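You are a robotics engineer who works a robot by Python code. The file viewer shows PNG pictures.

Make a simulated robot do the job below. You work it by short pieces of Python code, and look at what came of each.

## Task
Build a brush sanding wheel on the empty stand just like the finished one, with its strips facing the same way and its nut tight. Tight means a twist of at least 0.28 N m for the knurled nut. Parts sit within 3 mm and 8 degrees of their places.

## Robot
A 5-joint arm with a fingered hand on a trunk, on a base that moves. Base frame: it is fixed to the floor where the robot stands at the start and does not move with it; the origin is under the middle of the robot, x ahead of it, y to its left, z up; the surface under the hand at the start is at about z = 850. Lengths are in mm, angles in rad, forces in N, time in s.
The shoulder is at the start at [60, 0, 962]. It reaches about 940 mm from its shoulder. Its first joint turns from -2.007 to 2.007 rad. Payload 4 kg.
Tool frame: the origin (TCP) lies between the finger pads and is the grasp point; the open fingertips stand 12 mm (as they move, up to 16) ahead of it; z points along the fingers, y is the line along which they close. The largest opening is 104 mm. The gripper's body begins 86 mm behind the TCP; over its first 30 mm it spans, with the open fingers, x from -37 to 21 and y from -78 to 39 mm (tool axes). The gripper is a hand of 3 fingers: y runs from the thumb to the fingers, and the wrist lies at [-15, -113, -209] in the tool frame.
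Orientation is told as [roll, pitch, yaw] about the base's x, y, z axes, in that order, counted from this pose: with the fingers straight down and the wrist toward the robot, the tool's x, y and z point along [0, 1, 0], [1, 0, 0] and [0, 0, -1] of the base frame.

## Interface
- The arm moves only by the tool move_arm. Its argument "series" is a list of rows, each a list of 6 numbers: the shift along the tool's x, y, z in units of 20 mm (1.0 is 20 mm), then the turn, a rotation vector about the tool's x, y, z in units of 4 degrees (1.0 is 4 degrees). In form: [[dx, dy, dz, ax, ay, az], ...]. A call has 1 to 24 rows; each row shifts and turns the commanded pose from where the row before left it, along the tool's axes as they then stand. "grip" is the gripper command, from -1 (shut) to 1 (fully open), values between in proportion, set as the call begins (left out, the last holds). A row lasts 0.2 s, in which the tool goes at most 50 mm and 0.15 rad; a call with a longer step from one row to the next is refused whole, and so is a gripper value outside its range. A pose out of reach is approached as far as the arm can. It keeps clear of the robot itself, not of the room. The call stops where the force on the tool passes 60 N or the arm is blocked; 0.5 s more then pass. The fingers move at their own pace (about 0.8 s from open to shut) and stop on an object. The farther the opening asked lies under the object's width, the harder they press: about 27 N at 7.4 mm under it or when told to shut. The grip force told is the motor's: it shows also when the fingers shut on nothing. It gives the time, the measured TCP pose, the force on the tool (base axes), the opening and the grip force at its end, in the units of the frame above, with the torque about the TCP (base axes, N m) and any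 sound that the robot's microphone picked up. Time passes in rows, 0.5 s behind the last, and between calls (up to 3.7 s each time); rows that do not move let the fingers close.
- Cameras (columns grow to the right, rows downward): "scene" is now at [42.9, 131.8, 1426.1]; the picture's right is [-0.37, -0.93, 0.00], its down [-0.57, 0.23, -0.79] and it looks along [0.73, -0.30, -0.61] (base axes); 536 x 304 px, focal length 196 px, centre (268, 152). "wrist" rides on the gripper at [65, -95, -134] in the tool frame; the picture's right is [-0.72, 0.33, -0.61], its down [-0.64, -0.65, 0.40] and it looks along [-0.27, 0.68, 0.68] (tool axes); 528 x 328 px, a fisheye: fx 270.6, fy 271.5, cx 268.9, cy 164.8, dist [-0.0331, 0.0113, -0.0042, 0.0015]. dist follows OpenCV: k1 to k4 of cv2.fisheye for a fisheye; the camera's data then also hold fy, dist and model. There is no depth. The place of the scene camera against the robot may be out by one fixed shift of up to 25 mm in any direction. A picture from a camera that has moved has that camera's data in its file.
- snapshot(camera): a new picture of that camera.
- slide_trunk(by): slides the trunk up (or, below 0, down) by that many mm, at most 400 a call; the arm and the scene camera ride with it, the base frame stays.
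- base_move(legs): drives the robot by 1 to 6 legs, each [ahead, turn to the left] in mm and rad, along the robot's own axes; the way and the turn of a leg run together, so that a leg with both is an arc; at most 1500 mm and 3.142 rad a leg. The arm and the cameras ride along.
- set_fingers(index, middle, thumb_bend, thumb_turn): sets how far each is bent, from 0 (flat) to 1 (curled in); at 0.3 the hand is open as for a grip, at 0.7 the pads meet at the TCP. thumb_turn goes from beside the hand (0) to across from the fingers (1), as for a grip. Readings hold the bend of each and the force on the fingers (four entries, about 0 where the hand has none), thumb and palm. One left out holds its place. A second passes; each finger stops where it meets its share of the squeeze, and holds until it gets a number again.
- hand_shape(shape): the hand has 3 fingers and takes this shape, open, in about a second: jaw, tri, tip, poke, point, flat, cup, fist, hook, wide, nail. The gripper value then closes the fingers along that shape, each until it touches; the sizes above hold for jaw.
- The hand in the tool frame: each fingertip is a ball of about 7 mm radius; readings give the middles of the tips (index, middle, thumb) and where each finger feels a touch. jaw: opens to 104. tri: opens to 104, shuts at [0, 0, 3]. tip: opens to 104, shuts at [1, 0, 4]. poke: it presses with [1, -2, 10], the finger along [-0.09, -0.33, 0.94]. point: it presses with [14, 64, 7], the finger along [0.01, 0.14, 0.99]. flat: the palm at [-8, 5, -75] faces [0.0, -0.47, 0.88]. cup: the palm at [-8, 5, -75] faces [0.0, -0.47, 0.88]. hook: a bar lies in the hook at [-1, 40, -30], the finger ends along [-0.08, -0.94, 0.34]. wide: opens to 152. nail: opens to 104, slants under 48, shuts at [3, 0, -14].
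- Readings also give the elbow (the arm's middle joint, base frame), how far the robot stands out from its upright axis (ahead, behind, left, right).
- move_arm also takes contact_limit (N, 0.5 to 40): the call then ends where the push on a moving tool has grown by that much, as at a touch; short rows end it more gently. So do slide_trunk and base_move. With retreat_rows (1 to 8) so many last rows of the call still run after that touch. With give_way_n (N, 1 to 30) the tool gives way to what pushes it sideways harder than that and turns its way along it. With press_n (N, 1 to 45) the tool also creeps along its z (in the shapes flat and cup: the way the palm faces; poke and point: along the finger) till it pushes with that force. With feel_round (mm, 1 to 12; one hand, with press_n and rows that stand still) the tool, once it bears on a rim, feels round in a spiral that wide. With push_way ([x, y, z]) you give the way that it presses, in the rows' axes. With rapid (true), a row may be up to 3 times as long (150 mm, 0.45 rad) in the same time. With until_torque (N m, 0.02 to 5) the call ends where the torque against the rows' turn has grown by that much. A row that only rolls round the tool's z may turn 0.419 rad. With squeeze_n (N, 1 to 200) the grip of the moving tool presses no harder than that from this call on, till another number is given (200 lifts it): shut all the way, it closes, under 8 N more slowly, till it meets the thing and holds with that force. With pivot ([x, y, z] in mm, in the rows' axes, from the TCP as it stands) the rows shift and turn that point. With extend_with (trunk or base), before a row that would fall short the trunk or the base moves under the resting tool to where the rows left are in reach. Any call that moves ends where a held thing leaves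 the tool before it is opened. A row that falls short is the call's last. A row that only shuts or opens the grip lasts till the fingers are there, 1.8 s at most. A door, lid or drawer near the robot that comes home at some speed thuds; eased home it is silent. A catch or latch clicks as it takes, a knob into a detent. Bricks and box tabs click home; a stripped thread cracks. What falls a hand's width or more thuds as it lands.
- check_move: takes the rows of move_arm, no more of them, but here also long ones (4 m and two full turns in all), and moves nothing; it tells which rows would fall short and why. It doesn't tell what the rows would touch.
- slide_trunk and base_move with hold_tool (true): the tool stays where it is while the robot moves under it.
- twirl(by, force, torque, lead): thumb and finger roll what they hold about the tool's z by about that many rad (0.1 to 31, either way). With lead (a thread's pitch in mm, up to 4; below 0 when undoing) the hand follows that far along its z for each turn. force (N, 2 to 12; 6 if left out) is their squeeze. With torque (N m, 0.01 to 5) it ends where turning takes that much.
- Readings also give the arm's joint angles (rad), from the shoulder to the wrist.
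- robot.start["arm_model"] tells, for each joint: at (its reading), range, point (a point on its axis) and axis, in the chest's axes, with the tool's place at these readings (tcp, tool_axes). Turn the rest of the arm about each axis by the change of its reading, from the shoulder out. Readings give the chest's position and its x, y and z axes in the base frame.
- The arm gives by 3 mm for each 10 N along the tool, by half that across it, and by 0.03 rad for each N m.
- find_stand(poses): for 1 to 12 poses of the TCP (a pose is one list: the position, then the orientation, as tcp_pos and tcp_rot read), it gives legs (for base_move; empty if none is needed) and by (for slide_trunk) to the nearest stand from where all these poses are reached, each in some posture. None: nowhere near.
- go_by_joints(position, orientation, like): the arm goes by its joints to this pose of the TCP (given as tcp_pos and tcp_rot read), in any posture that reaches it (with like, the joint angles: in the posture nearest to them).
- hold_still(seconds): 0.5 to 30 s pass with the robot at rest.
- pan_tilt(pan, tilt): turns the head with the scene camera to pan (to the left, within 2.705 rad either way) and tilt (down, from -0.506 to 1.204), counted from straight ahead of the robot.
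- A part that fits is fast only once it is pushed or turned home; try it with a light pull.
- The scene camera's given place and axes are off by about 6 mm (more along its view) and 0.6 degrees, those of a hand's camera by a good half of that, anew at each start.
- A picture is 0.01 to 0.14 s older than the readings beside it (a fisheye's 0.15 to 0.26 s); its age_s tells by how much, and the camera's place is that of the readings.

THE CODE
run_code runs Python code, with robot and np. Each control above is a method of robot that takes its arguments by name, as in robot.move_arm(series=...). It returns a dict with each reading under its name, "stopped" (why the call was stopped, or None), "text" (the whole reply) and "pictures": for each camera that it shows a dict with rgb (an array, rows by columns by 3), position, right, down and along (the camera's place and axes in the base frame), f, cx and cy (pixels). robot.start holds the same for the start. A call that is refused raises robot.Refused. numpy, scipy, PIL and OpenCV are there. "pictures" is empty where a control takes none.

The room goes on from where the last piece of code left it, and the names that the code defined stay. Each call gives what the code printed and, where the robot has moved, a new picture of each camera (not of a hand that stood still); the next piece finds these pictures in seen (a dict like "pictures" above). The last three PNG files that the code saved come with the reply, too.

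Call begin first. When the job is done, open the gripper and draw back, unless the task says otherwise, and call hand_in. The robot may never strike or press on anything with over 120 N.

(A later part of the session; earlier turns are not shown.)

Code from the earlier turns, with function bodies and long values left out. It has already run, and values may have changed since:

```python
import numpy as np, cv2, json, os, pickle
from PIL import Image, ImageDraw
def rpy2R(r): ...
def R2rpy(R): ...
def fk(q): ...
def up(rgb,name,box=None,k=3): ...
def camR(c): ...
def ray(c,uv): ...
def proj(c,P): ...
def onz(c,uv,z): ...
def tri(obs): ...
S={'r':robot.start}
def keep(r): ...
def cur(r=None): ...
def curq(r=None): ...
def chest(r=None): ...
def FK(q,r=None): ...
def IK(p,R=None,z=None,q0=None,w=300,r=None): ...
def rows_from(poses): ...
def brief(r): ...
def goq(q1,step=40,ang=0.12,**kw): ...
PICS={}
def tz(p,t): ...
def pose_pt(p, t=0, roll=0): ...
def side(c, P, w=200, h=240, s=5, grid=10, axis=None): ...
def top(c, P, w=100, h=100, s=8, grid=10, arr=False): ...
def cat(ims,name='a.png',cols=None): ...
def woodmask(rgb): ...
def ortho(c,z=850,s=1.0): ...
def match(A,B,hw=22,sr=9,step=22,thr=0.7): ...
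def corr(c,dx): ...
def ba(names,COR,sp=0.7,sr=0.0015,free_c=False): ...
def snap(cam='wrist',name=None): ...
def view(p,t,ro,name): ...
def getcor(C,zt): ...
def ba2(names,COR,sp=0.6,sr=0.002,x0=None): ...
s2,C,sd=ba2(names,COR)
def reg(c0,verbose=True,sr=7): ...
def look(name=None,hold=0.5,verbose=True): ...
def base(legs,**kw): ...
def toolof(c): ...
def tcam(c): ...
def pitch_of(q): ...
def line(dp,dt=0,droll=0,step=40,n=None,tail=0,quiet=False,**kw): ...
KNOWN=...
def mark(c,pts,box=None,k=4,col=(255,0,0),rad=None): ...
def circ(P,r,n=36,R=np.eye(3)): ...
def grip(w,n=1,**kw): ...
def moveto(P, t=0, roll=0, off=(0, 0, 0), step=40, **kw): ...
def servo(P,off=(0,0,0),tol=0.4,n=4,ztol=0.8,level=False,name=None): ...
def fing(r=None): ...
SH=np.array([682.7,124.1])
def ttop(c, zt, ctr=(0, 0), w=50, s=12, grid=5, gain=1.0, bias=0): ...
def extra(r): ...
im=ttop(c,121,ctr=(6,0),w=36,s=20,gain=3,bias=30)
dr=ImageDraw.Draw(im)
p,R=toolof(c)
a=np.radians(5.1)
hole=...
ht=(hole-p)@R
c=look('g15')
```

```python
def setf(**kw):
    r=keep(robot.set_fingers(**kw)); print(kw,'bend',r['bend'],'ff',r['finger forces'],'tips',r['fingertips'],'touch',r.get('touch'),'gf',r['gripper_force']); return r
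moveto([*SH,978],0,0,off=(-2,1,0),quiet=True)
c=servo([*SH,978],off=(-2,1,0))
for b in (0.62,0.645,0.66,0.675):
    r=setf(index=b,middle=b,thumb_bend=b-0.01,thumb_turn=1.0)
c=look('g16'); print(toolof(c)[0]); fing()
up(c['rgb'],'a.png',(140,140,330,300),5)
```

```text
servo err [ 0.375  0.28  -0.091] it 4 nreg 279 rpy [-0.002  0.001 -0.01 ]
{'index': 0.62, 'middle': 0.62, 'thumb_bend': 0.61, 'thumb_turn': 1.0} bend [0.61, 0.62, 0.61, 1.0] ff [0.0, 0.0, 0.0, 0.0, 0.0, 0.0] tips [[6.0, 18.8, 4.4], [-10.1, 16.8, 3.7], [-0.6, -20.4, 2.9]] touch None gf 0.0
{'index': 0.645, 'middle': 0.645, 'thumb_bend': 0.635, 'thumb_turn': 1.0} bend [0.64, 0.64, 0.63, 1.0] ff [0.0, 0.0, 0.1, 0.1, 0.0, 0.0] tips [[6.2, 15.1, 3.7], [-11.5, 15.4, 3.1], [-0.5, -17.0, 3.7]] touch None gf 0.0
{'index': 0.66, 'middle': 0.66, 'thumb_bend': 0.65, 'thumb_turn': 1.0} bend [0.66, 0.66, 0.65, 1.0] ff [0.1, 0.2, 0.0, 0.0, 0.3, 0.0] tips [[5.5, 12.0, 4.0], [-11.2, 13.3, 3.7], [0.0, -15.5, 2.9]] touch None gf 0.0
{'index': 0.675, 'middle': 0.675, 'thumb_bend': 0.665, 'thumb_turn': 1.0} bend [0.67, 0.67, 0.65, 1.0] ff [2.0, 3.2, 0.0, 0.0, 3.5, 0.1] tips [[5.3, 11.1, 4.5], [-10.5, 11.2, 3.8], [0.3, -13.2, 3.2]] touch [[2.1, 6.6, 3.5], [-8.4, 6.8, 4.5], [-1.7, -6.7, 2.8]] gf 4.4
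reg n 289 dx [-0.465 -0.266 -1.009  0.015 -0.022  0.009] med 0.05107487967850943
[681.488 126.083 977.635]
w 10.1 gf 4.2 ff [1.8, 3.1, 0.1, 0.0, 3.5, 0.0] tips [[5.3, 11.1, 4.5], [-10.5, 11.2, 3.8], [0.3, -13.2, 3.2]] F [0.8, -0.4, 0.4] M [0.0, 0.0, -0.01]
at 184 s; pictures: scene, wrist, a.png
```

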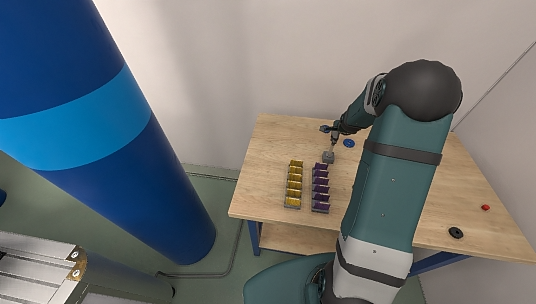

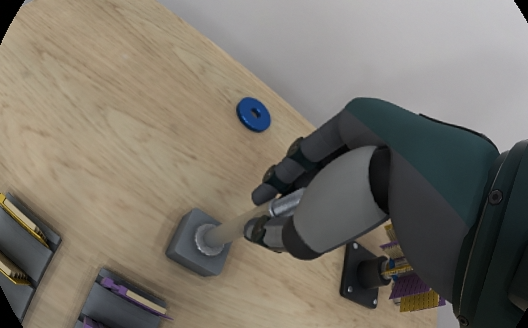

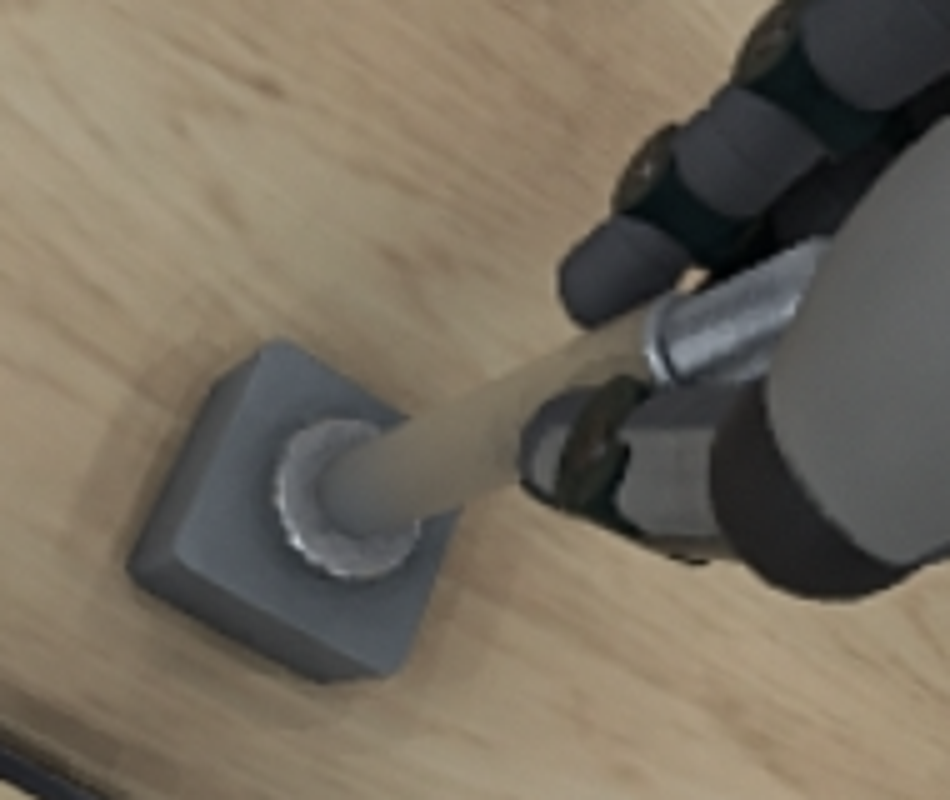

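```python
r=setf(index=0.687,middle=0.685,thumb_bend=0.695,thumb_turn=1.0)
c=look('g17',verbose=False); fing()
r=line([0,0,8],step=3,tail=2,contact_limit=8); fing()
c=look('g18',verbose=False)
for i in range(3):
    keep(robot.hold_still(seconds=5)); fing()
c=look('g19',verbose=False); print(toolof(c)[0])
cat([ttop(C[n],89.6,w=44) for n in('g17','g18','g19')],'a.png',3)
```

```text
{'index': 0.687, 'middle': 0.685, 'thumb_bend': 0.695, 'thumb_turn': 1.0} bend [0.67, 0.68, 0.7, 1.0] ff [1.0, 3.0, 0.0, 0.1, 2.3, 0.0] tips [[6.7, 10.5, 3.5], [-11.4, 9.3, 3.0], [-0.7, -15.1, 5.7]] touch [[3.4, 5.0, 3.5], [-7.2, 5.4, 3.5], [-0.7, -9.1, 4.5]] gf 3.5
w 11.1 gf 2.1 ff [1.0, 1.3, 0.1, 0.0, 1.6, 0.0] tips [[6.5, 11.2, 3.8], [-12.0, 10.4, 3.9], [-1.3, -14.3, 4.9]] F [1.2, 0.0, 0.3] M [0.0, -0.04, 0.0]
t 186.5 pos [681.1, 126.4, 985.2] rot [-0.003, 0.002, -0.012] F [-1.1, 0.5, -1.7] M [-0.01, -0.03, -0.01] w 10.6 gf 2.0 stop None
   > mean force: [0.04, 0.17, -2.34]
   > touch: [[1.2, 4.9, 4.9], [-8.4, 6.1, 4.1], [-1.7, -9.5, 6.0]]
w 10.6 gf 2.0 ff [1.1, 1.4, 0.0, 0.1, 2.1, 0.0] tips [[5.0, 8.6, 4.0], [-10.7, 9.5, 3.8], [-0.7, -15.8, 5.6]] F [-1.1, 0.5, -1.7] M [-0.01, -0.03, -0.01]
w 10.6 gf 2.7 ff [1.0, 1.5, 0.1, 0.1, 2.0, 0.0] tips [[5.0, 8.6, 4.0], [-10.7, 9.5, 3.8], [-0.7, -15.8, 5.6]] F [-0.1, 0.4, -1.3] M [0.02, -0.01, 0.03]
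w 10.6 gf 2.5 ff [1.1, 1.5, 0.0, 0.0, 2.2, 0.0] tips [[5.0, 8.6, 4.0], [-10.7, 9.5, 3.8], [-0.7, -15.8, 5.6]] F [0.4, -0.1, -1.5] M [0.02, 0.0, 0.0]
w 10.6 gf 2.6 ff [1.0, 1.5, 0.0, 0.0, 2.1, 0.1] tips [[5.0, 8.6, 4.0], [-10.7, 9.5, 3.8], [-0.7, -15.8, 5.6]] F [-0.1, 0.5, -3.0] M [0.03, -0.02, -0.02]
[681.818 126.153 985.757]
at 203 s; pictures: scene, wrist, a.png
```

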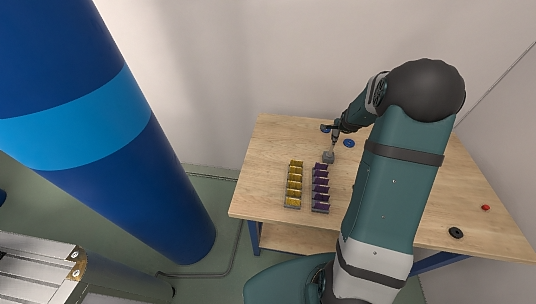

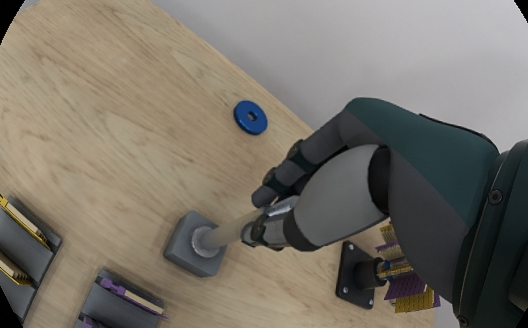

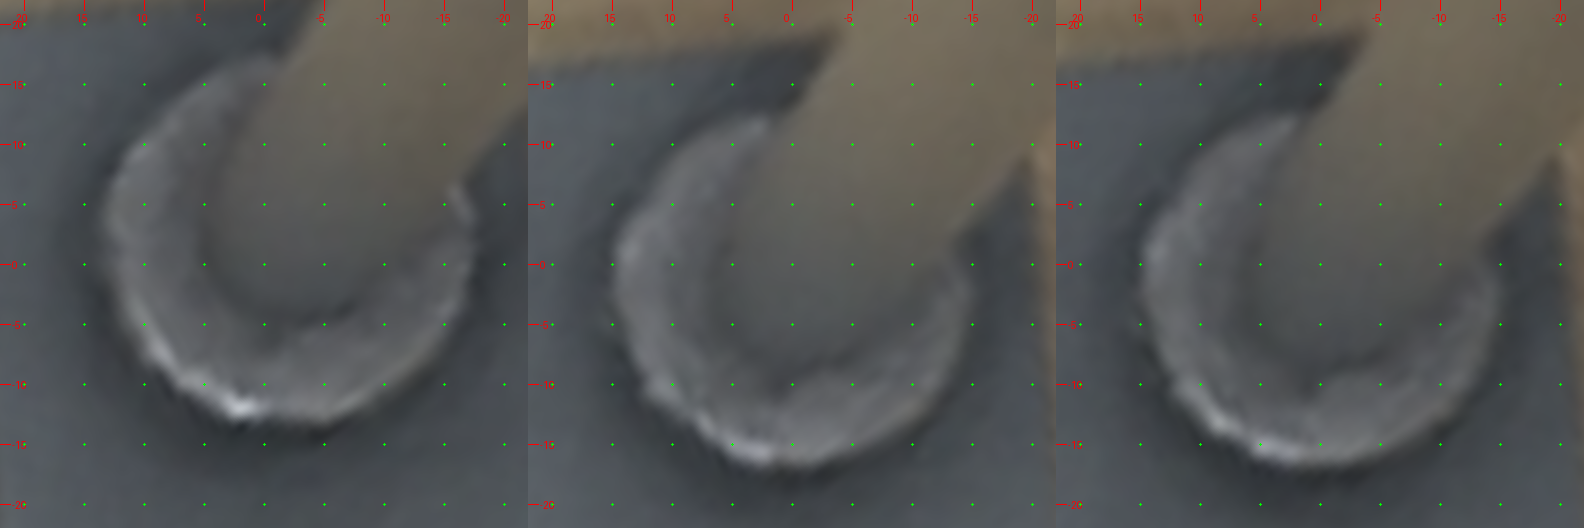

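```python
r=line([0,0,-8],step=3,contact_limit=2)
r=grip(36,n=2)
c=servo([*SH,977],off=(-0.3,0.5,0))
r=grip(0,n=4,squeeze_n=6); print(r['shape']); fing()
keep(robot.hold_still(seconds=1)); fing()
c=look('g20',verbose=False); print(toolof(c)[0])
r=line([0,0,8],step=3,tail=2,contact_limit=8); fing()
c=look('g21',verbose=False)
for i in range(3):
    keep(robot.hold_still(seconds=5)); fing()
c=look('g22',verbose=False); print(toolof(c)[0])
cat([ttop(C[n],88.6,w=44) for n in('g20','g21','g22')],'a.png',3)
```

```text
t 203.5 pos [681.7, 126.6, 984.3] rot [-0.002, -0.001, -0.01] F [-0.1, 0.0, -1.0] M [-0.02, -0.01, -0.01] w 10.5 gf 2.3 stop stopped in row 2: the force on the tool changed by as much as was asked; the commanded pose now lies on the row's line, as far along as the tool got
   > touch: [[2.3, 5.0, 3.8], [-7.8, 4.8, 3.7], [-2.0, -9.2, 5.0]]
   > mean force: [-0.08, -0.21, -0.34]
large error [ 0.788 -1.798 -8.346]
servo err [ 0.788 -1.798 -8.346] it 0 nreg 285 rpy [-0.002  0.    -0.01 ]
   > mean force: [0.07, -0.06, -0.13]
   > touch: [[4.4, 2.7, 3.8], [-5.5, 6.7, 3.7], [-0.8, -8.6, 3.6]]
tri
w 6.4 gf 4.4 ff [1.8, 3.9, 0.1, 0.1, 4.9, 0.0] tips [[9.1, 5.7, 4.0], [-9.4, 12.2, 3.7], [0.0, -12.1, 3.8]] F [0.2, 0.1, 0.7] M [0.01, -0.02, 0.0]
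w 5.5 gf 5.6 ff [2.1, 4.9, 0.0, 0.0, 5.5, 0.1] tips [[9.1, 5.7, 4.0], [-8.4, 11.9, 4.4], [0.4, -13.5, 2.4]] F [0.1, -0.1, 0.4] M [0.03, 0.01, -0.03]
[681.491 126.134 985.282]
t 209.8 pos [681.9, 126.3, 992.2] rot [-0.002, -0.001, -0.008] F [0.1, 1.4, -2.8] M [-0.03, -0.01, -0.03] w 5.2 gf 6.0 stop None
   > mean force: [-0.13, 0.09, -3.4]
   > touch: [[4.1, 3.5, 3.6], [-6.5, 6.7, 4.3], [-0.8, -6.9, 3.5]]
w 5.2 gf 6.0 ff [2.1, 4.7, 0.0, 0.0, 6.0, 0.0] tips [[9.1, 5.7, 4.0], [-8.9, 11.3, 3.9], [0.4, -13.5, 2.4]] F [0.1, 1.4, -2.8] M [-0.03, -0.01, -0.03]
w 5.4 gf 6.5 ff [1.8, 5.0, 0.0, 0.0, 6.2, 0.1] tips [[9.1, 5.7, 4.0], [-8.9, 11.3, 3.9], [0.4, -13.5, 2.4]] F [-0.3, 0.2, -2.5] M [-0.02, 0.02, -0.01]
w 5.4 gf 5.4 ff [1.8, 5.1, 0.0, 0.0, 6.1, 0.0] tips [[9.1, 5.7, 4.0], [-8.9, 11.3, 3.9], [0.4, -13.5, 2.4]] F [0.5, 0.3, -2.6] M [0.01, 0.01, 0.0]
w 5.4 gf 5.9 ff [1.9, 5.0, 0.0, 0.1, 6.3, 0.0] tips [[9.1, 5.7, 4.0], [-8.9, 11.3, 3.9], [0.4, -13.5, 2.4]] F [0.4, 0.3, -2.7] M [-0.01, 0.01, 0.02]
[681.882 126.415 993.468]
at 226 s; pictures: scene, wrist, a.png
```

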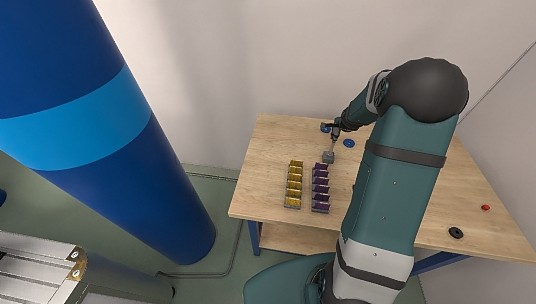

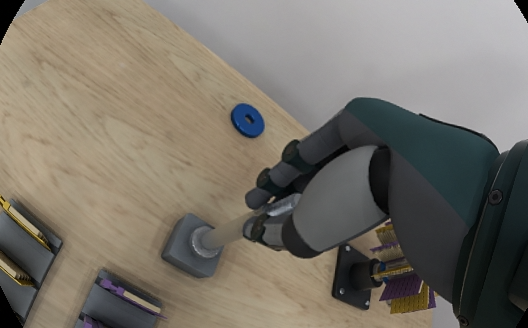

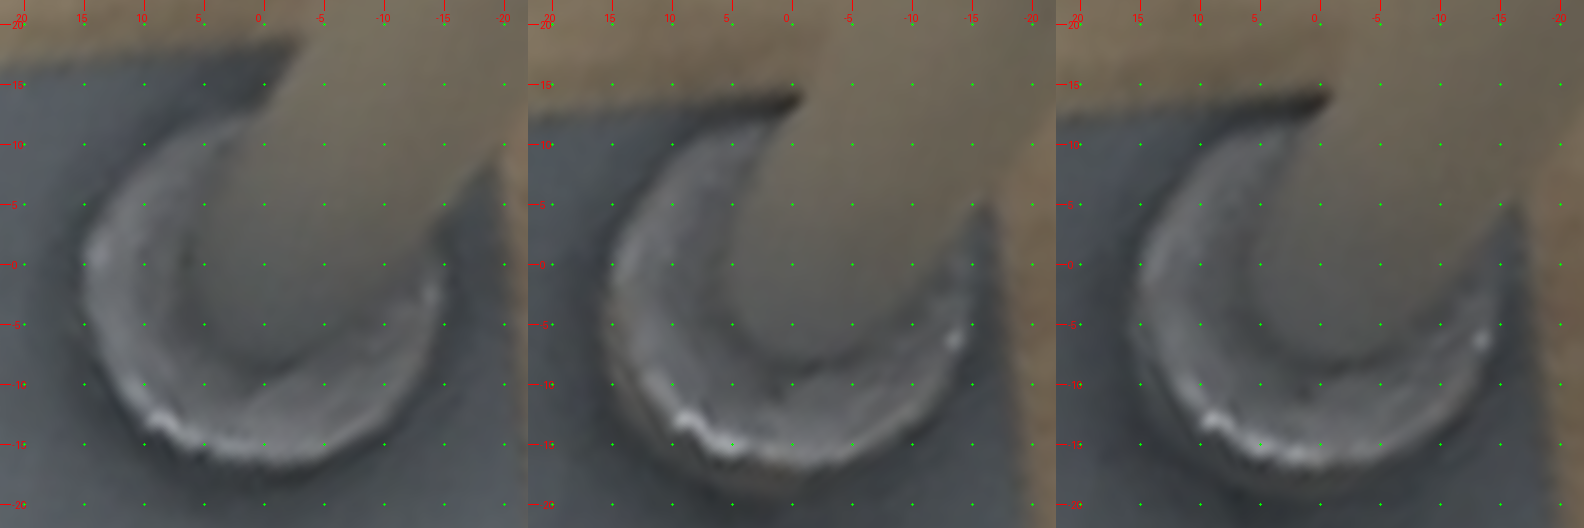

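```python
r=line([0,0,-8],step=3)
r=grip(36,n=2)
moveto([*SH,979],0,0,off=(0.3,0.5,0),quiet=True)
c=servo([*SH,979],off=(0.3,0.5,0),tol=0.5)
r=grip(0,n=4,squeeze_n=6); fing()
keep(robot.hold_still(seconds=1)); fing()
c=look('g20',verbose=False); print(toolof(c)[0])
r=line([0,0,8],step=3,tail=2,contact_limit=8); fing()
c=look('g21',verbose=False)
for i in range(2):
    keep(robot.hold_still(seconds=5)); fing()
c=look('g22',verbose=False); print(toolof(c)[0])
cat([ttop(C[n],91,w=44) for n in('g20','g21','g22')],'a.png',3)
```

```text
t 226.7 pos [682.0, 126.8, 985.2] rot [-0.002, -0.001, -0.008] F [-0.5, 0.7, -1.9] M [0.01, 0.03, 0.01] w 5.6 gf 6.1 stop None
   > touch: [[4.4, 3.1, 4.8], [-7.2, 7.8, 4.1], [-0.5, -7.3, 3.5]]
   > mean force: [0.24, -0.06, -0.5]
servo err [-0.247 -0.355 -0.203] it 1 nreg 280 rpy [-0.003 -0.    -0.011]
   > mean force: [-0.04, 0.12, 0.12]
   > touch: [[4.4, 4.8, 3.8], [-6.2, 6.3, 3.9], [-0.8, -7.8, 3.8]]
w 9.3 gf 4.1 ff [1.7, 1.9, 0.0, 0.0, 3.6, 0.0] tips [[7.9, 9.3, 3.5], [-9.3, 10.7, 3.9], [0.2, -13.7, 3.4]] F [0.6, 0.8, 0.5] M [0.02, 0.03, -0.01]
w 9.9 gf 5.7 ff [2.5, 2.6, 0.0, 0.0, 4.5, 0.1] tips [[8.5, 9.1, 3.8], [-9.3, 10.7, 3.9], [0.2, -13.7, 3.4]] F [-0.7, 0.0, -1.6] M [0.02, -0.04, 0.02]
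[682.388 124.329 978.836]
t 235.2 pos [681.6, 124.4, 986.1] rot [-0.003, -0.001, -0.01] F [-1.0, 0.0, -2.2] M [-0.01, -0.02, 0.02] w 9.4 gf 6.0 stop None
   > mean force: [-0.27, 0.55, -2.98]
   > touch: [[4.2, 5.1, 3.3], [-6.7, 5.7, 2.8], [-1.0, -7.7, 3.3]]
w 9.4 gf 6.0 ff [2.3, 2.9, 0.0, 0.0, 4.4, 0.1] tips [[9.3, 7.9, 3.7], [-9.3, 10.7, 3.9], [0.2, -13.7, 3.4]] F [-1.0, 0.0, -2.2] M [-0.01, -0.02, 0.02]
w 9.3 gf 6.0 ff [2.2, 3.1, 0.1, 0.0, 4.6, 0.1] tips [[9.3, 7.9, 3.7], [-9.3, 10.7, 3.9], [0.2, -13.7, 3.4]] F [0.3, 0.2, -2.4] M [0.01, -0.03, -0.01]
w 9.4 gf 6.1 ff [2.2, 3.2, 0.0, 0.0, 4.5, 0.0] tips [[9.3, 7.9, 3.7], [-9.3, 10.7, 3.9], [0.2, -13.7, 3.4]] F [-0.2, 0.3, -2.7] M [-0.02, -0.01, -0.02]
[682.325 124.502 987.011]
at 246 s; pictures: scene, wrist, a.png
```

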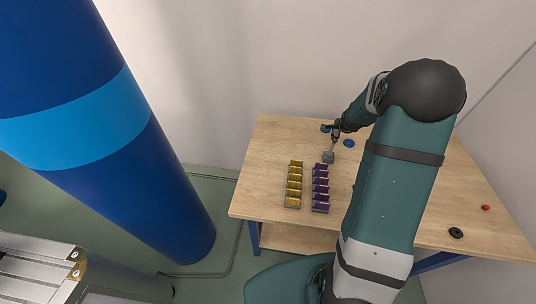

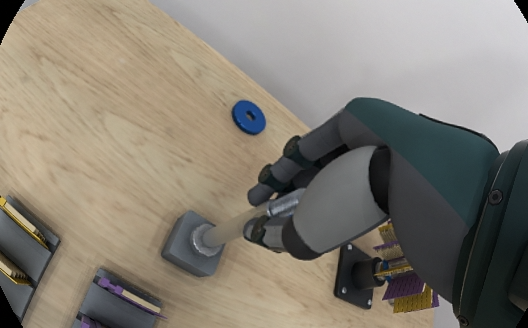

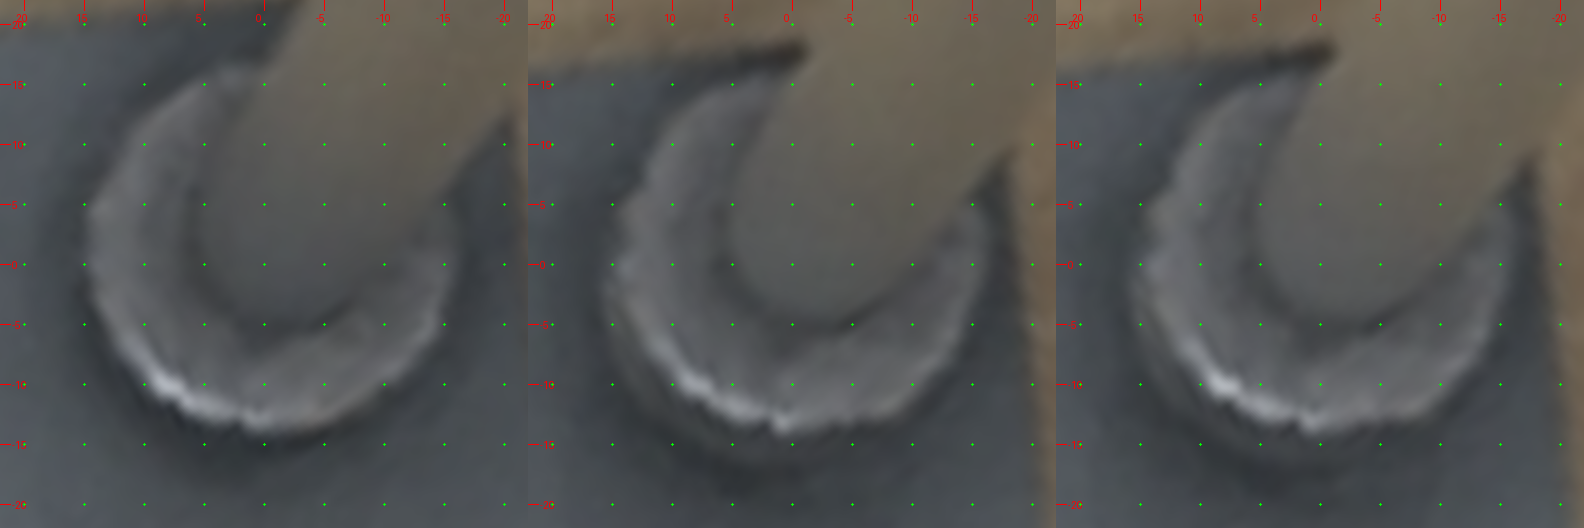

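```python
lib7=r'''
def line(dp,dt=0,droll=0,step=40,n=None,tail=0,quiet=False,smooth=False,**kw):
    q0=curq(); p0=FK(q0)[0]; dp=np.array(dp,float); t0=pitch_of(q0)
    n=n or max(1,int(np.ceil(max(np.linalg.norm(dp)/step,abs(dt)/0.1,abs(droll)/0.1)*(1.57 if smooth else 1))))
    if smooth and n>24: n=24 if np.linalg.norm(dp)*1.57/24<45 else n
    poses=[FK(q0)]
    for k in range(1,n+1):
        u=(1-np.cos(np.pi*k/n))/2 if smooth else k/n
        q,e=pose_pt(p0+dp*u,t0+dt*u,q0[4]+droll*u)
        if e>0.5: raise RuntimeError('out of reach %s %.1f'%(p0+dp*u,e))
        poses.append(FK(q))
    rows=rows_from(poses)+[[0]*6]*tail
    for i in range(0,len(rows),24):
        r=keep(robot.move_arm(series=rows[i:i+24],**kw))
        if r['stopped']: break
    if not quiet or r['stopped']: brief(r)
    extra(r)
    return r
def brief(r):
    print('t',r.get('time_s'),'pos',r['tcp_pos'],'rot',r['tcp_rot'],'F',r['contact_force'],'M',r['moment'],'w',r['gripper_width'],'gf',r['gripper_force'],'stop',(r['stopped'] or '')[:70])
def extra(r):
    for l in r['text'].split('\n'):
        if l and not l.startswith(KNOWN+('stopped in row','touch','mean force')): print('   >',l)
def fing(r=None):
    r=r or S['r']; print('w',r['gripper_width'],'gf',r['gripper_force'],'ff',[r['finger forces'][i] for i in(0,1,4,5)],'tips',r['fingertips'],'Fm',r.get('mean force'),'M',r['moment'])
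'''
open('lib7.py','w').write(lib7); exec(lib7)
r=grip(0,n=2,squeeze_n=8); keep(robot.hold_still(seconds=3)); fing()
r=line([0,0,34],step=5,tail=2,contact_limit=8); fing()
c=look('g23',verbose=False); fing(); print(toolof(c)[0],R2rpy(toolof(c)[1]))
cat([ttop(c,91,w=44),ttop(c,125,w=44,gain=3,bias=30)],'a.png')
```

```text
w 8.5 gf 8.1 ff [3.9, 4.6, 6.1, 0.0] tips [[9.1, 8.5, 4.3], [-9.3, 10.7, 3.9], [0.6, -12.5, 2.6]] Fm [-0.11, 0.18, -2.6] M [0.03, 0.01, 0.01]
t 251.9 pos [680.5, 124.7, 1021.1] rot [-0.003, -0.001, -0.01] F [0.3, -0.3, -2.8] M [0.03, -0.04, 0.02] w 8.6 gf 8.1 stop 
w 8.6 gf 8.1 ff [3.7, 4.9, 6.3, 0.1] tips [[9.1, 8.5, 4.3], [-9.3, 10.7, 3.9], [0.6, -12.5, 2.6]] Fm [0.18, -0.34, -2.5] M [0.03, -0.04, 0.02]
w 8.6 gf 7.9 ff [3.7, 4.8, 6.1, 0.0] tips [[9.1, 8.5, 4.3], [-9.3, 10.7, 3.9], [0.6, -12.5, 2.6]] Fm [-0.01, 0.32, -2.14] M [-0.02, 0.03, -0.04]
[ 681.892  123.84  1021.944] [-0.003  0.    -0.011]
at 252 s; pictures: scene, wrist, a.png
```

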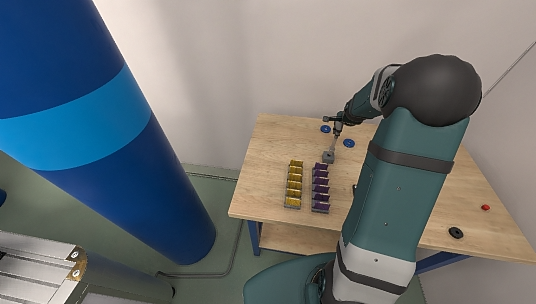

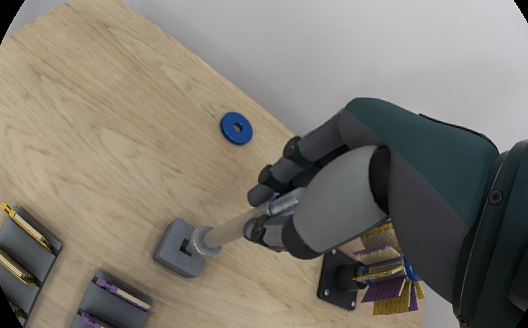

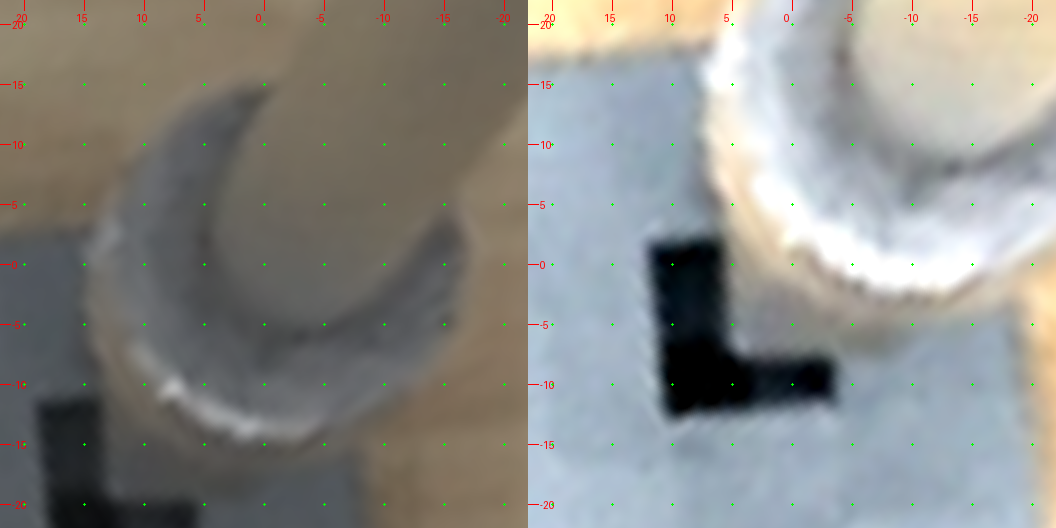

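```python
r=line([0,0,90],step=15,smooth=True)
r=moveto([520,200,1120],step=20,smooth=True); fing()
r=moveto([410,400,1120],step=20,smooth=True); fing(); print(curq())
def drive(x,y,h,back=False):
    cp,cR=chest(); h0=np.arctan2(cR[1,0],cR[0,0]); d=np.array([x,y])-cp[:2]; a=np.arctan2(d[1],d[0])+(np.pi if back else 0)
    wrap=lambda v:(v+np.pi)%(2*np.pi)-np.pi
    legs=[[0,float(wrap(a-h0))],[float(np.linalg.norm(d)*(-1 if back else 1)),0],[0,float(wrap(h-a))]]
    print(legs); r=base(legs); extra(r); return r
r=drive(80,-25,-0.61); fing(); brief(r)
q,e=pose_pt([516.8,-42.3,1050]); print(q,e,R2rpy(FK(q)[1]))
```

```text
t 254.7 pos [681.6, 124.7, 1112.9] rot [-0.003, -0.001, -0.01] F [0.2, 0.1, -2.5] M [0.01, -0.02, 0.0] w 8.6 gf 8.4 stop 
t 258.0 pos [520.0, 199.5, 1118.4] rot [0.004, -0.001, 0.156] F [0.9, -0.7, -3.3] M [0.02, -0.01, -0.01] w 9.1 gf 7.9 stop 
w 9.1 gf 7.9 ff [3.3, 5.1, 6.4, 0.0] tips [[9.1, 8.5, 4.3], [-8.9, 11.3, 2.4], [0.6, -12.5, 2.6]] Fm None M [0.02, -0.01, -0.01]
t 262.1 pos [409.9, 399.6, 1119.3] rot [0.003, -0.004, 0.711] F [-0.1, -0.2, -2.1] M [0.0, 0.03, 0.02] w 8.4 gf 8.0 stop 
w 8.4 gf 8.0 ff [3.1, 5.3, 6.1, 0.0] tips [[9.2, 6.6, 3.9], [-8.9, 11.3, 2.4], [0.6, -12.5, 2.6]] Fm None M [0.0, 0.03, 0.02]
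[-0.26  -0.147  2.328  0.311  0.002]
[[0, -1.8023016332917825], [119.33419459651958, 0], [0, 0.7385825857339512]]
[78.2, -26.9, -0.597] None [80.0, -25.5, 1160.9]
w 7.6 gf 8.0 ff [3.2, 5.4, 6.0, 0.0] tips [[8.3, 8.1, 3.5], [-8.9, 11.3, 2.4], [0.6, -12.5, 2.6]] Fm None M [0.0, 0.02, 0.04]
t 269.6 pos [526.2, -180.3, 1121.0] rot [-0.005, -0.001, -0.332] F [-0.4, 0.5, -2.8] M [0.0, 0.02, 0.04] w 7.6 gf 8.0 stop 
[-0.599 -0.073  2.498  0.071  0.   ] 7.604797729117728e-11 [0.    0.    0.005]
at 270 s; pictures: scene, wrist
```

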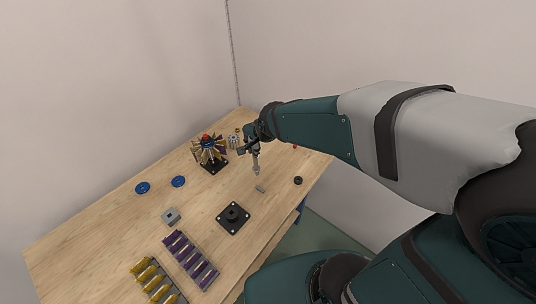

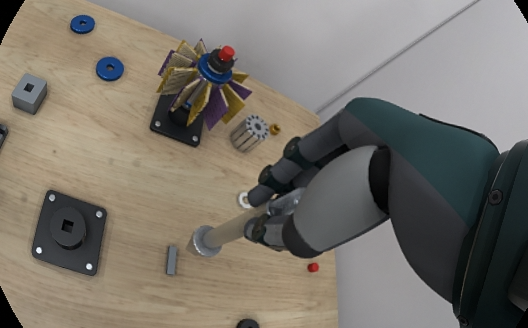

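```python
r=line([0,0,50],step=15,smooth=True,quiet=True)
r=keep(robot.slide_trunk(by=-90)); brief(r)
keep(robot.pan_tilt(pan=0.25,tilt=0.85))
ST=np.array([516.8,-42.3])
r=moveto([*ST,912],off=(-1.6,-1,125),step=15,smooth=True); fing()
c=servo([*ST,908],off=(-1.6,-1,125),name='h0')
def sq(P,h,a): 
    return np.array(P,float)+h*np.array([[np.cos(a)*i-np.sin(a)*j,np.sin(a)*i+np.cos(a)*j,0] for i,j in((1,1),(1,-1),(-1,-1),(-1,1),(1,1))])
def tview(c,zt,polys=(),ctr=(0,0),w=36,s=20,**kw):
    im=ttop(c,zt,ctr=ctr,w=w,s=s,**kw); dr=ImageDraw.Draw(im); p,R=toolof(c)
    for P in polys:
        ht=(np.array(P)-p)@R; dr.line([((ctr[0]+w/2-x)*s,(ctr[1]+w/2-y)*s) for x,y,_ in ht],fill=(255,0,0))
    return im
cat([tview(c,91),tview(c,125,[sq([*ST,901],7.05,np.radians(5.1))],gain=3,bias=0)])
```

```text
t 272.9 pos [525.3, -180.7, 1080.6] rot [-0.003, -0.001, -0.332] F [0.5, -0.9, -2.4] M [0.0, -0.02, 0.02] w 7.6 gf 7.8 stop 
t 277.6 pos [517.9, -42.0, 1037.6] rot [-0.003, -0.001, 0.007] F [0.7, -0.2, -2.4] M [0.03, 0.01, 0.0] w 7.8 gf 7.9 stop 
w 7.8 gf 7.9 ff [3.5, 5.2, 6.1, 0.0] tips [[8.3, 8.1, 3.5], [-8.9, 11.3, 2.4], [0.6, -12.5, 2.6]] Fm None M [0.03, 0.01, 0.0]
servo err [ 0.378 -0.083  0.114] it 2 nreg 211 rpy [-0.    -0.001  0.008]
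at 280 s; pictures: scene, wrist, a.png
```

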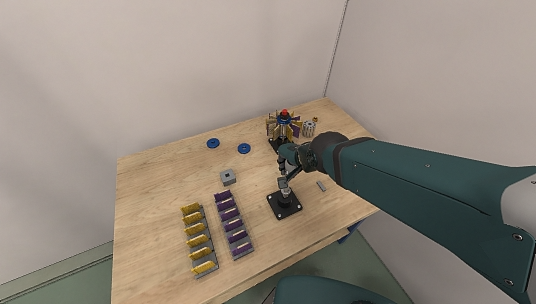

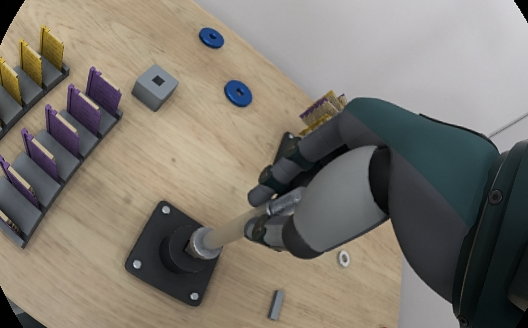

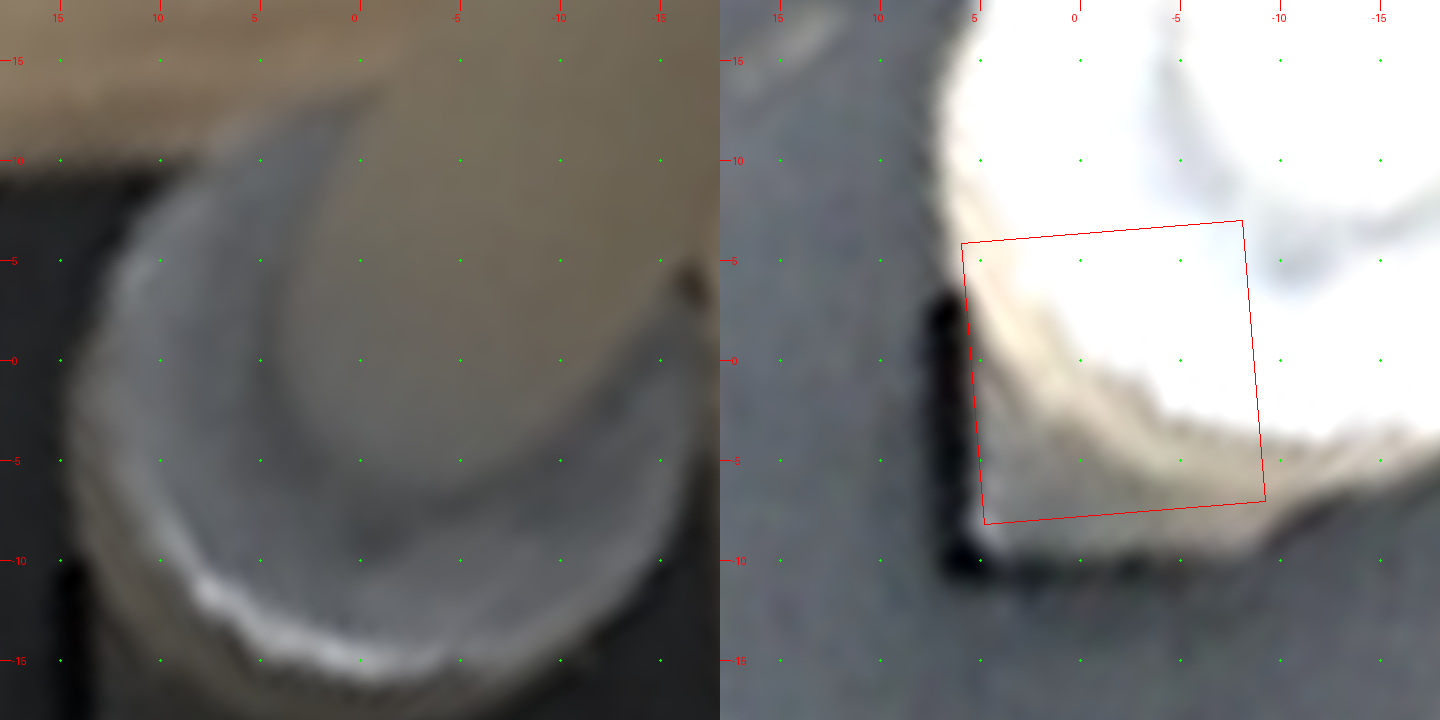

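```python
OFF=(-1.15,-3.0,125)
c=servo([*ST,904],off=OFF,name='h1',tol=0.3)
im1=tview(c,125,[sq([*ST,901],7.05,np.radians(5.1))],gain=3,bias=0)
r=line([0,0,-12],step=2,contact_limit=2.0); fing()
c=look('h2',verbose=False); print(toolof(c)[0]); fing()
cat([im1,up(c['rgb'],None,(160,190,280,310),6)])
```

```text
servo err [ 0.379 -0.403  0.048] it 4 nreg 218 rpy [-0.001 -0.001  0.008]
t 285.3 pos [520.7, -40.9, 1026.4] rot [-0.001, -0.001, 0.007] F [-0.4, -0.4, -1.7] M [0.0, -0.02, -0.01] w 8.4 gf 8.8 stop stopped in row 3: the force on the tool changed by as much as was aske
w 8.4 gf 8.8 ff [3.3, 6.0, 6.3, 0.0] tips [[8.3, 8.1, 3.5], [-8.9, 11.3, 2.4], [0.6, -12.5, 2.6]] Fm None M [0.0, -0.02, -0.01]
[ 520.34   -41.386 1026.464]
w 8.4 gf 7.8 ff [3.3, 6.0, 6.3, 0.1] tips [[8.3, 8.1, 3.5], [-8.9, 11.3, 2.4], [0.6, -12.5, 2.6]] Fm [-0.12, 0.08, -2.59] M [0.0, 0.0, 0.0]
at 286 s; pictures: scene, wrist, a.png
```

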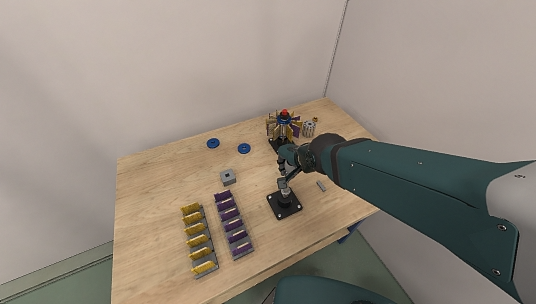

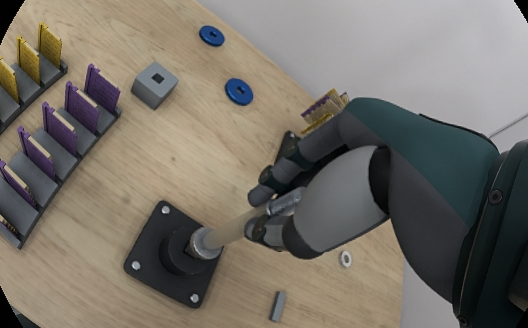

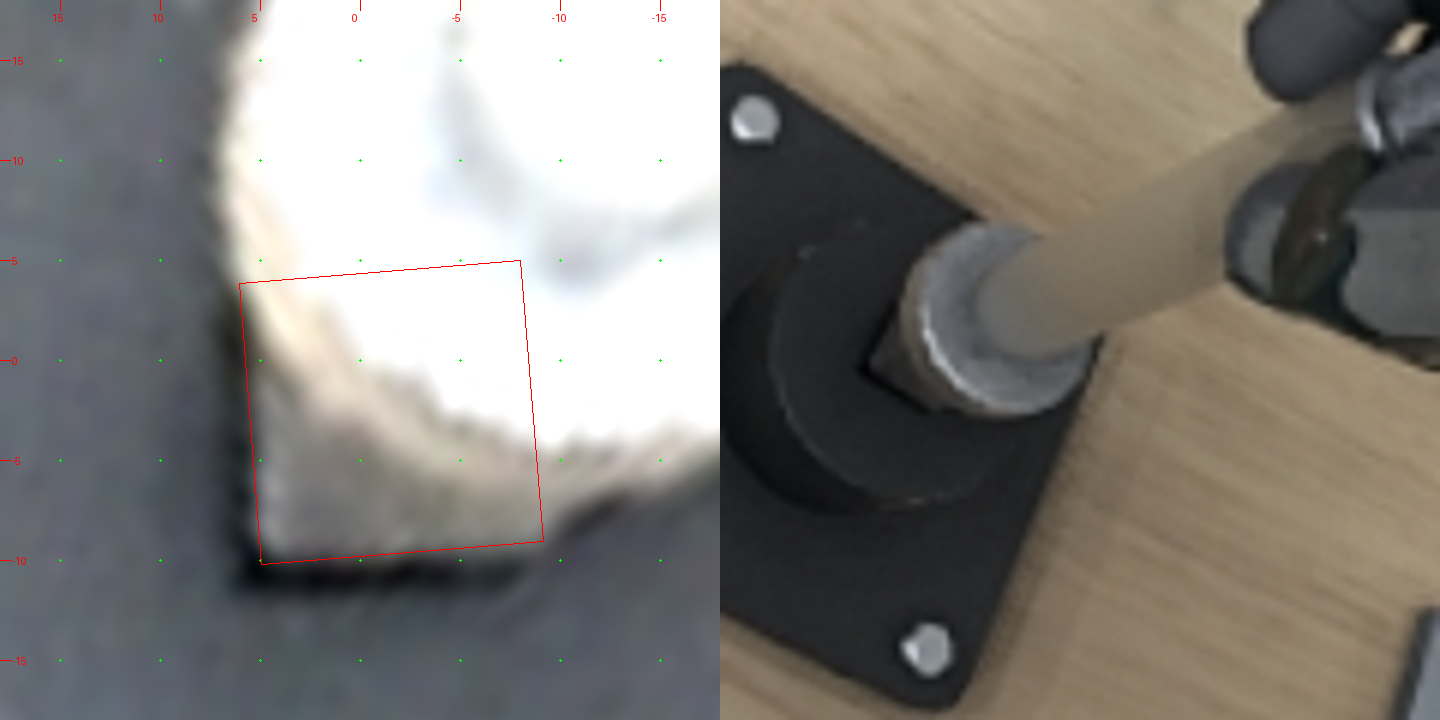

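```python
im0=tview(c,125,[sq([*ST,901],7.05,np.radians(5.1))],gain=4,bias=0)
r=line([-0.8,0,0],n=1,tail=1,quiet=True)
c=look('h3',verbose=False); print(toolof(c)[0]); fing()
im1=tview(c,125,[sq([*ST,901],7.05,np.radians(5.1))],gain=4,bias=0)
r=line([0,0,-8],step=1,contact_limit=2.5); fing()
c=look('h4',verbose=False); print(toolof(c)[0]); fing()
cat([im0,im1,tview(c,125,[sq([*ST,901],7.05,np.radians(5.1))],gain=4,bias=0)],'a.png',2)
```

```text
[ 519.167  -41.755 1026.477]
w 8.4 gf 7.7 ff [3.3, 6.0, 6.3, 0.0] tips [[8.3, 8.1, 3.5], [-8.9, 11.3, 2.4], [0.6, -12.5, 2.6]] Fm [-0.17, -0.26, -2.58] M [0.03, 0.02, 0.01]
t 288.8 pos [518.5, -40.6, 1018.1] rot [-0.003, -0.001, 0.007] F [0.0, 0.4, -3.1] M [0.01, 0.0, 0.03] w 8.5 gf 8.4 stop 
w 8.5 gf 8.4 ff [3.4, 5.7, 6.2, 0.0] tips [[8.3, 8.1, 3.5], [-8.9, 11.3, 2.4], [-1.1, -12.8, 2.9]] Fm None M [0.01, 0.0, 0.03]
[ 518.926  -41.218 1018.612]
w 8.7 gf 7.6 ff [3.4, 5.8, 6.0, 0.0] tips [[8.3, 8.1, 3.5], [-8.9, 11.3, 2.4], [-1.1, -12.8, 2.9]] Fm [-0.05, -0.26, -1.96] M [0.0, 0.01, 0.0]
at 289 s; pictures: scene, wrist, a.png
```

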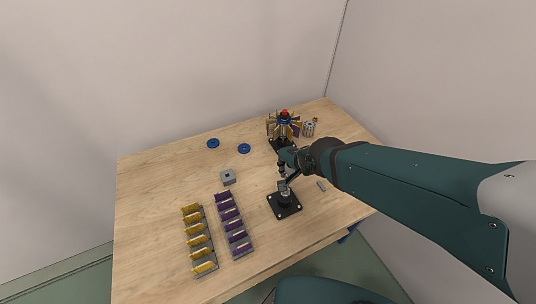

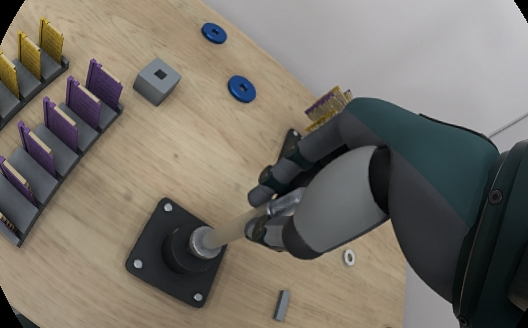

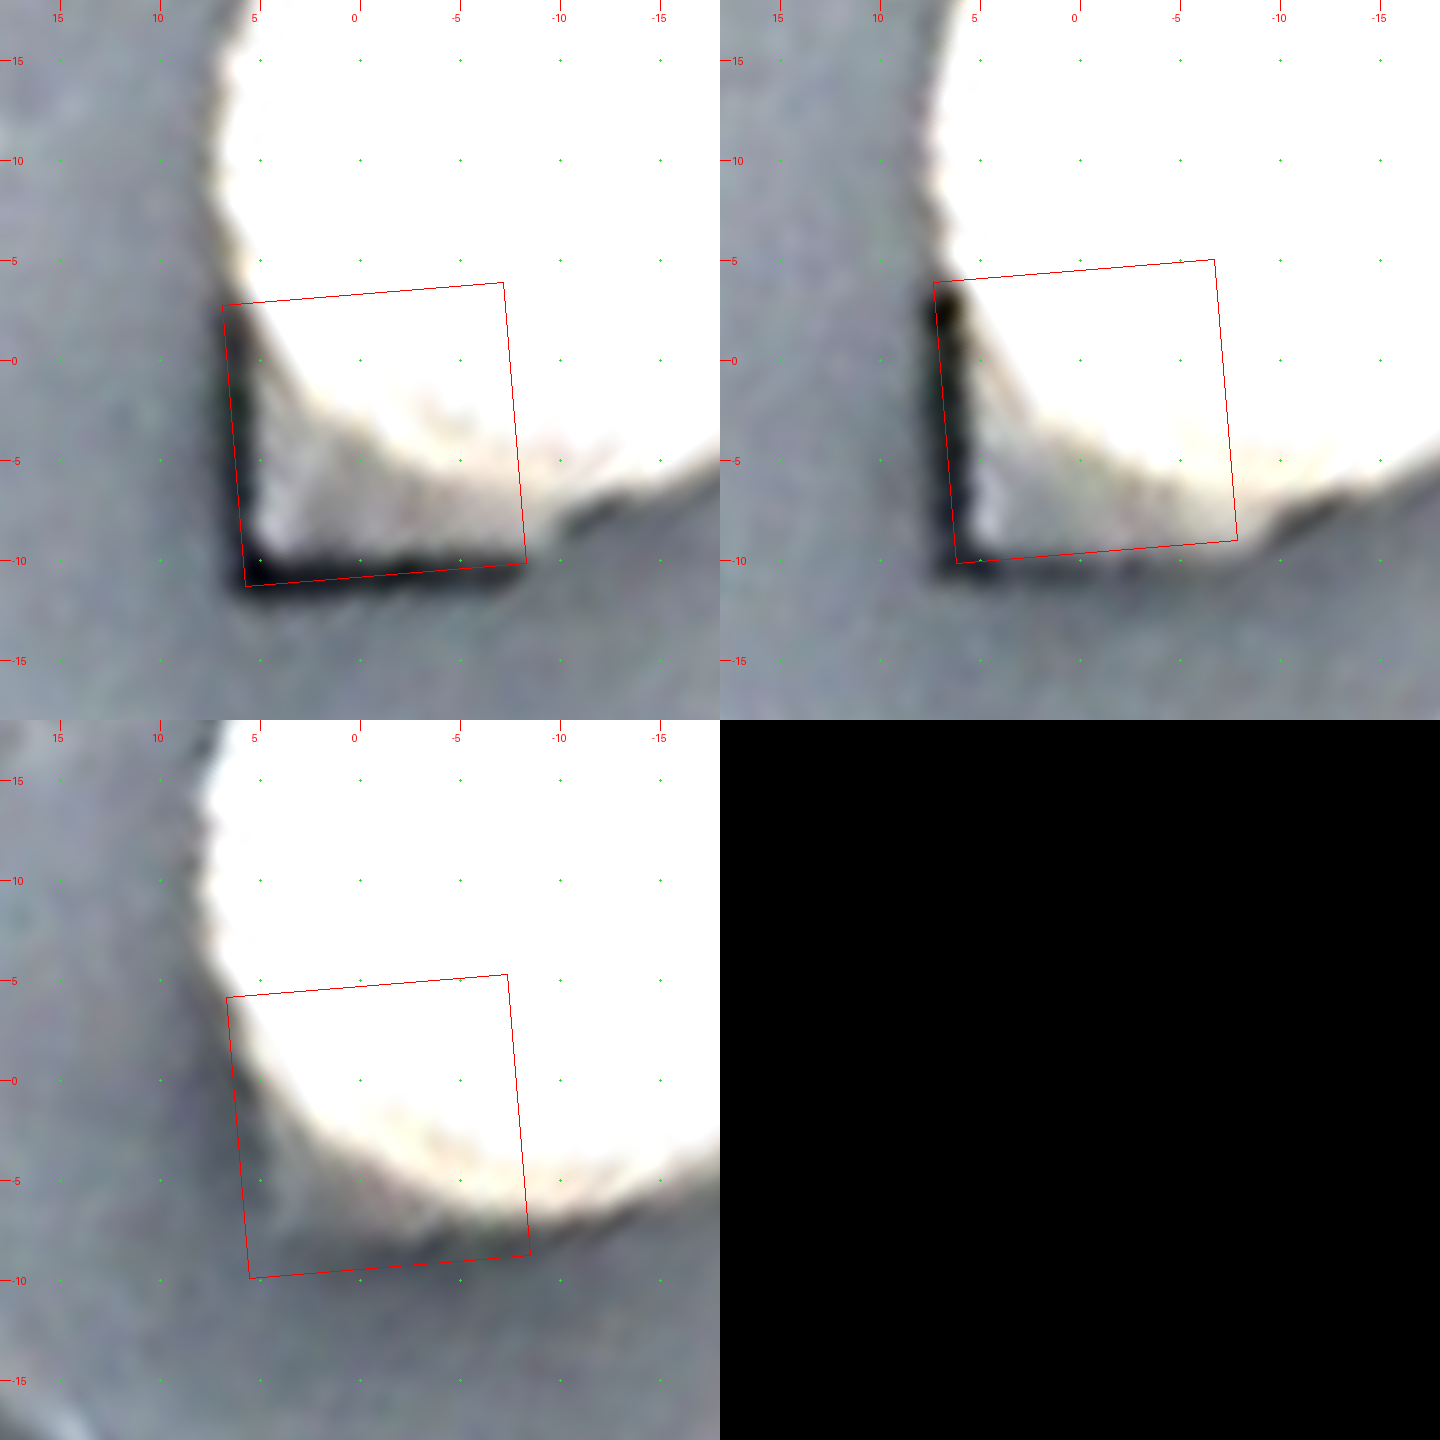

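```python
r=line([-1.5,0,-26],step=3,contact_limit=3.0); fing()
c=look('h5',verbose=False); print(toolof(c)[0]); fing()
r=grip(40,n=2); fing()
r=line([0,0,60],step=20,quiet=True)
c=view([500,-130,1000],0.35,0,'h6'); c=C['h6']=reg(c)
cat([side(c,[*ST,955],80,190,6),side(reg(PICS['w5']),[786,-149,955],80,190,6)])
```

```text
t 291.6 pos [517.3, -39.4, 997.2] rot [-0.001, -0.001, 0.007] F [-1.2, -0.5, -2.3] M [0.0, 0.02, 0.02] w 7.3 gf 8.1 stop stopped in row 9: the force on the tool changed by as much as was aske
w 7.3 gf 8.1 ff [4.0, 6.0, 6.6, 0.0] tips [[7.6, 7.0, 3.3], [-9.2, 10.5, 2.9], [0.3, -13.2, 2.3]] Fm None M [0.0, 0.02, 0.02]
[517.193 -40.833 997.728]
w 7.3 gf 7.8 ff [3.8, 5.9, 6.7, 0.1] tips [[7.6, 7.0, 3.3], [-9.2, 10.5, 2.9], [0.3, -13.2, 2.3]] Fm [-0.93, -0.14, -1.16] M [0.01, 0.01, 0.02]
w 39.8 gf 0.0 ff [0.0, 0.1, 0.0, 0.1] tips [[8.4, 26.6, 4.8], [-8.1, 27.2, 3.7], [0.0, -27.8, 2.5]] Fm [-0.13, 0.23, -0.19] M [-0.02, -0.01, -0.02]
skip h6 41.82738190540037
Traceback (most recent call last):
  File "code45", line 6, in <module>
    c=view([500,-130,1000],0.35,0,'h6'); c=C['h6']=reg(c)
                                                   ~~~^^^
  File "code13", line 3, in corr
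    c2=dict(c); Rc=camR(c); c2['position']=c['position']+Rc@dx[:3]; Rn=Rc@Rot.from_rotvec(dx[3:6]).as_matrix()
TypeError: 'NoneType' object is not iterable
at 295 s; pictures: scene, wrist
```

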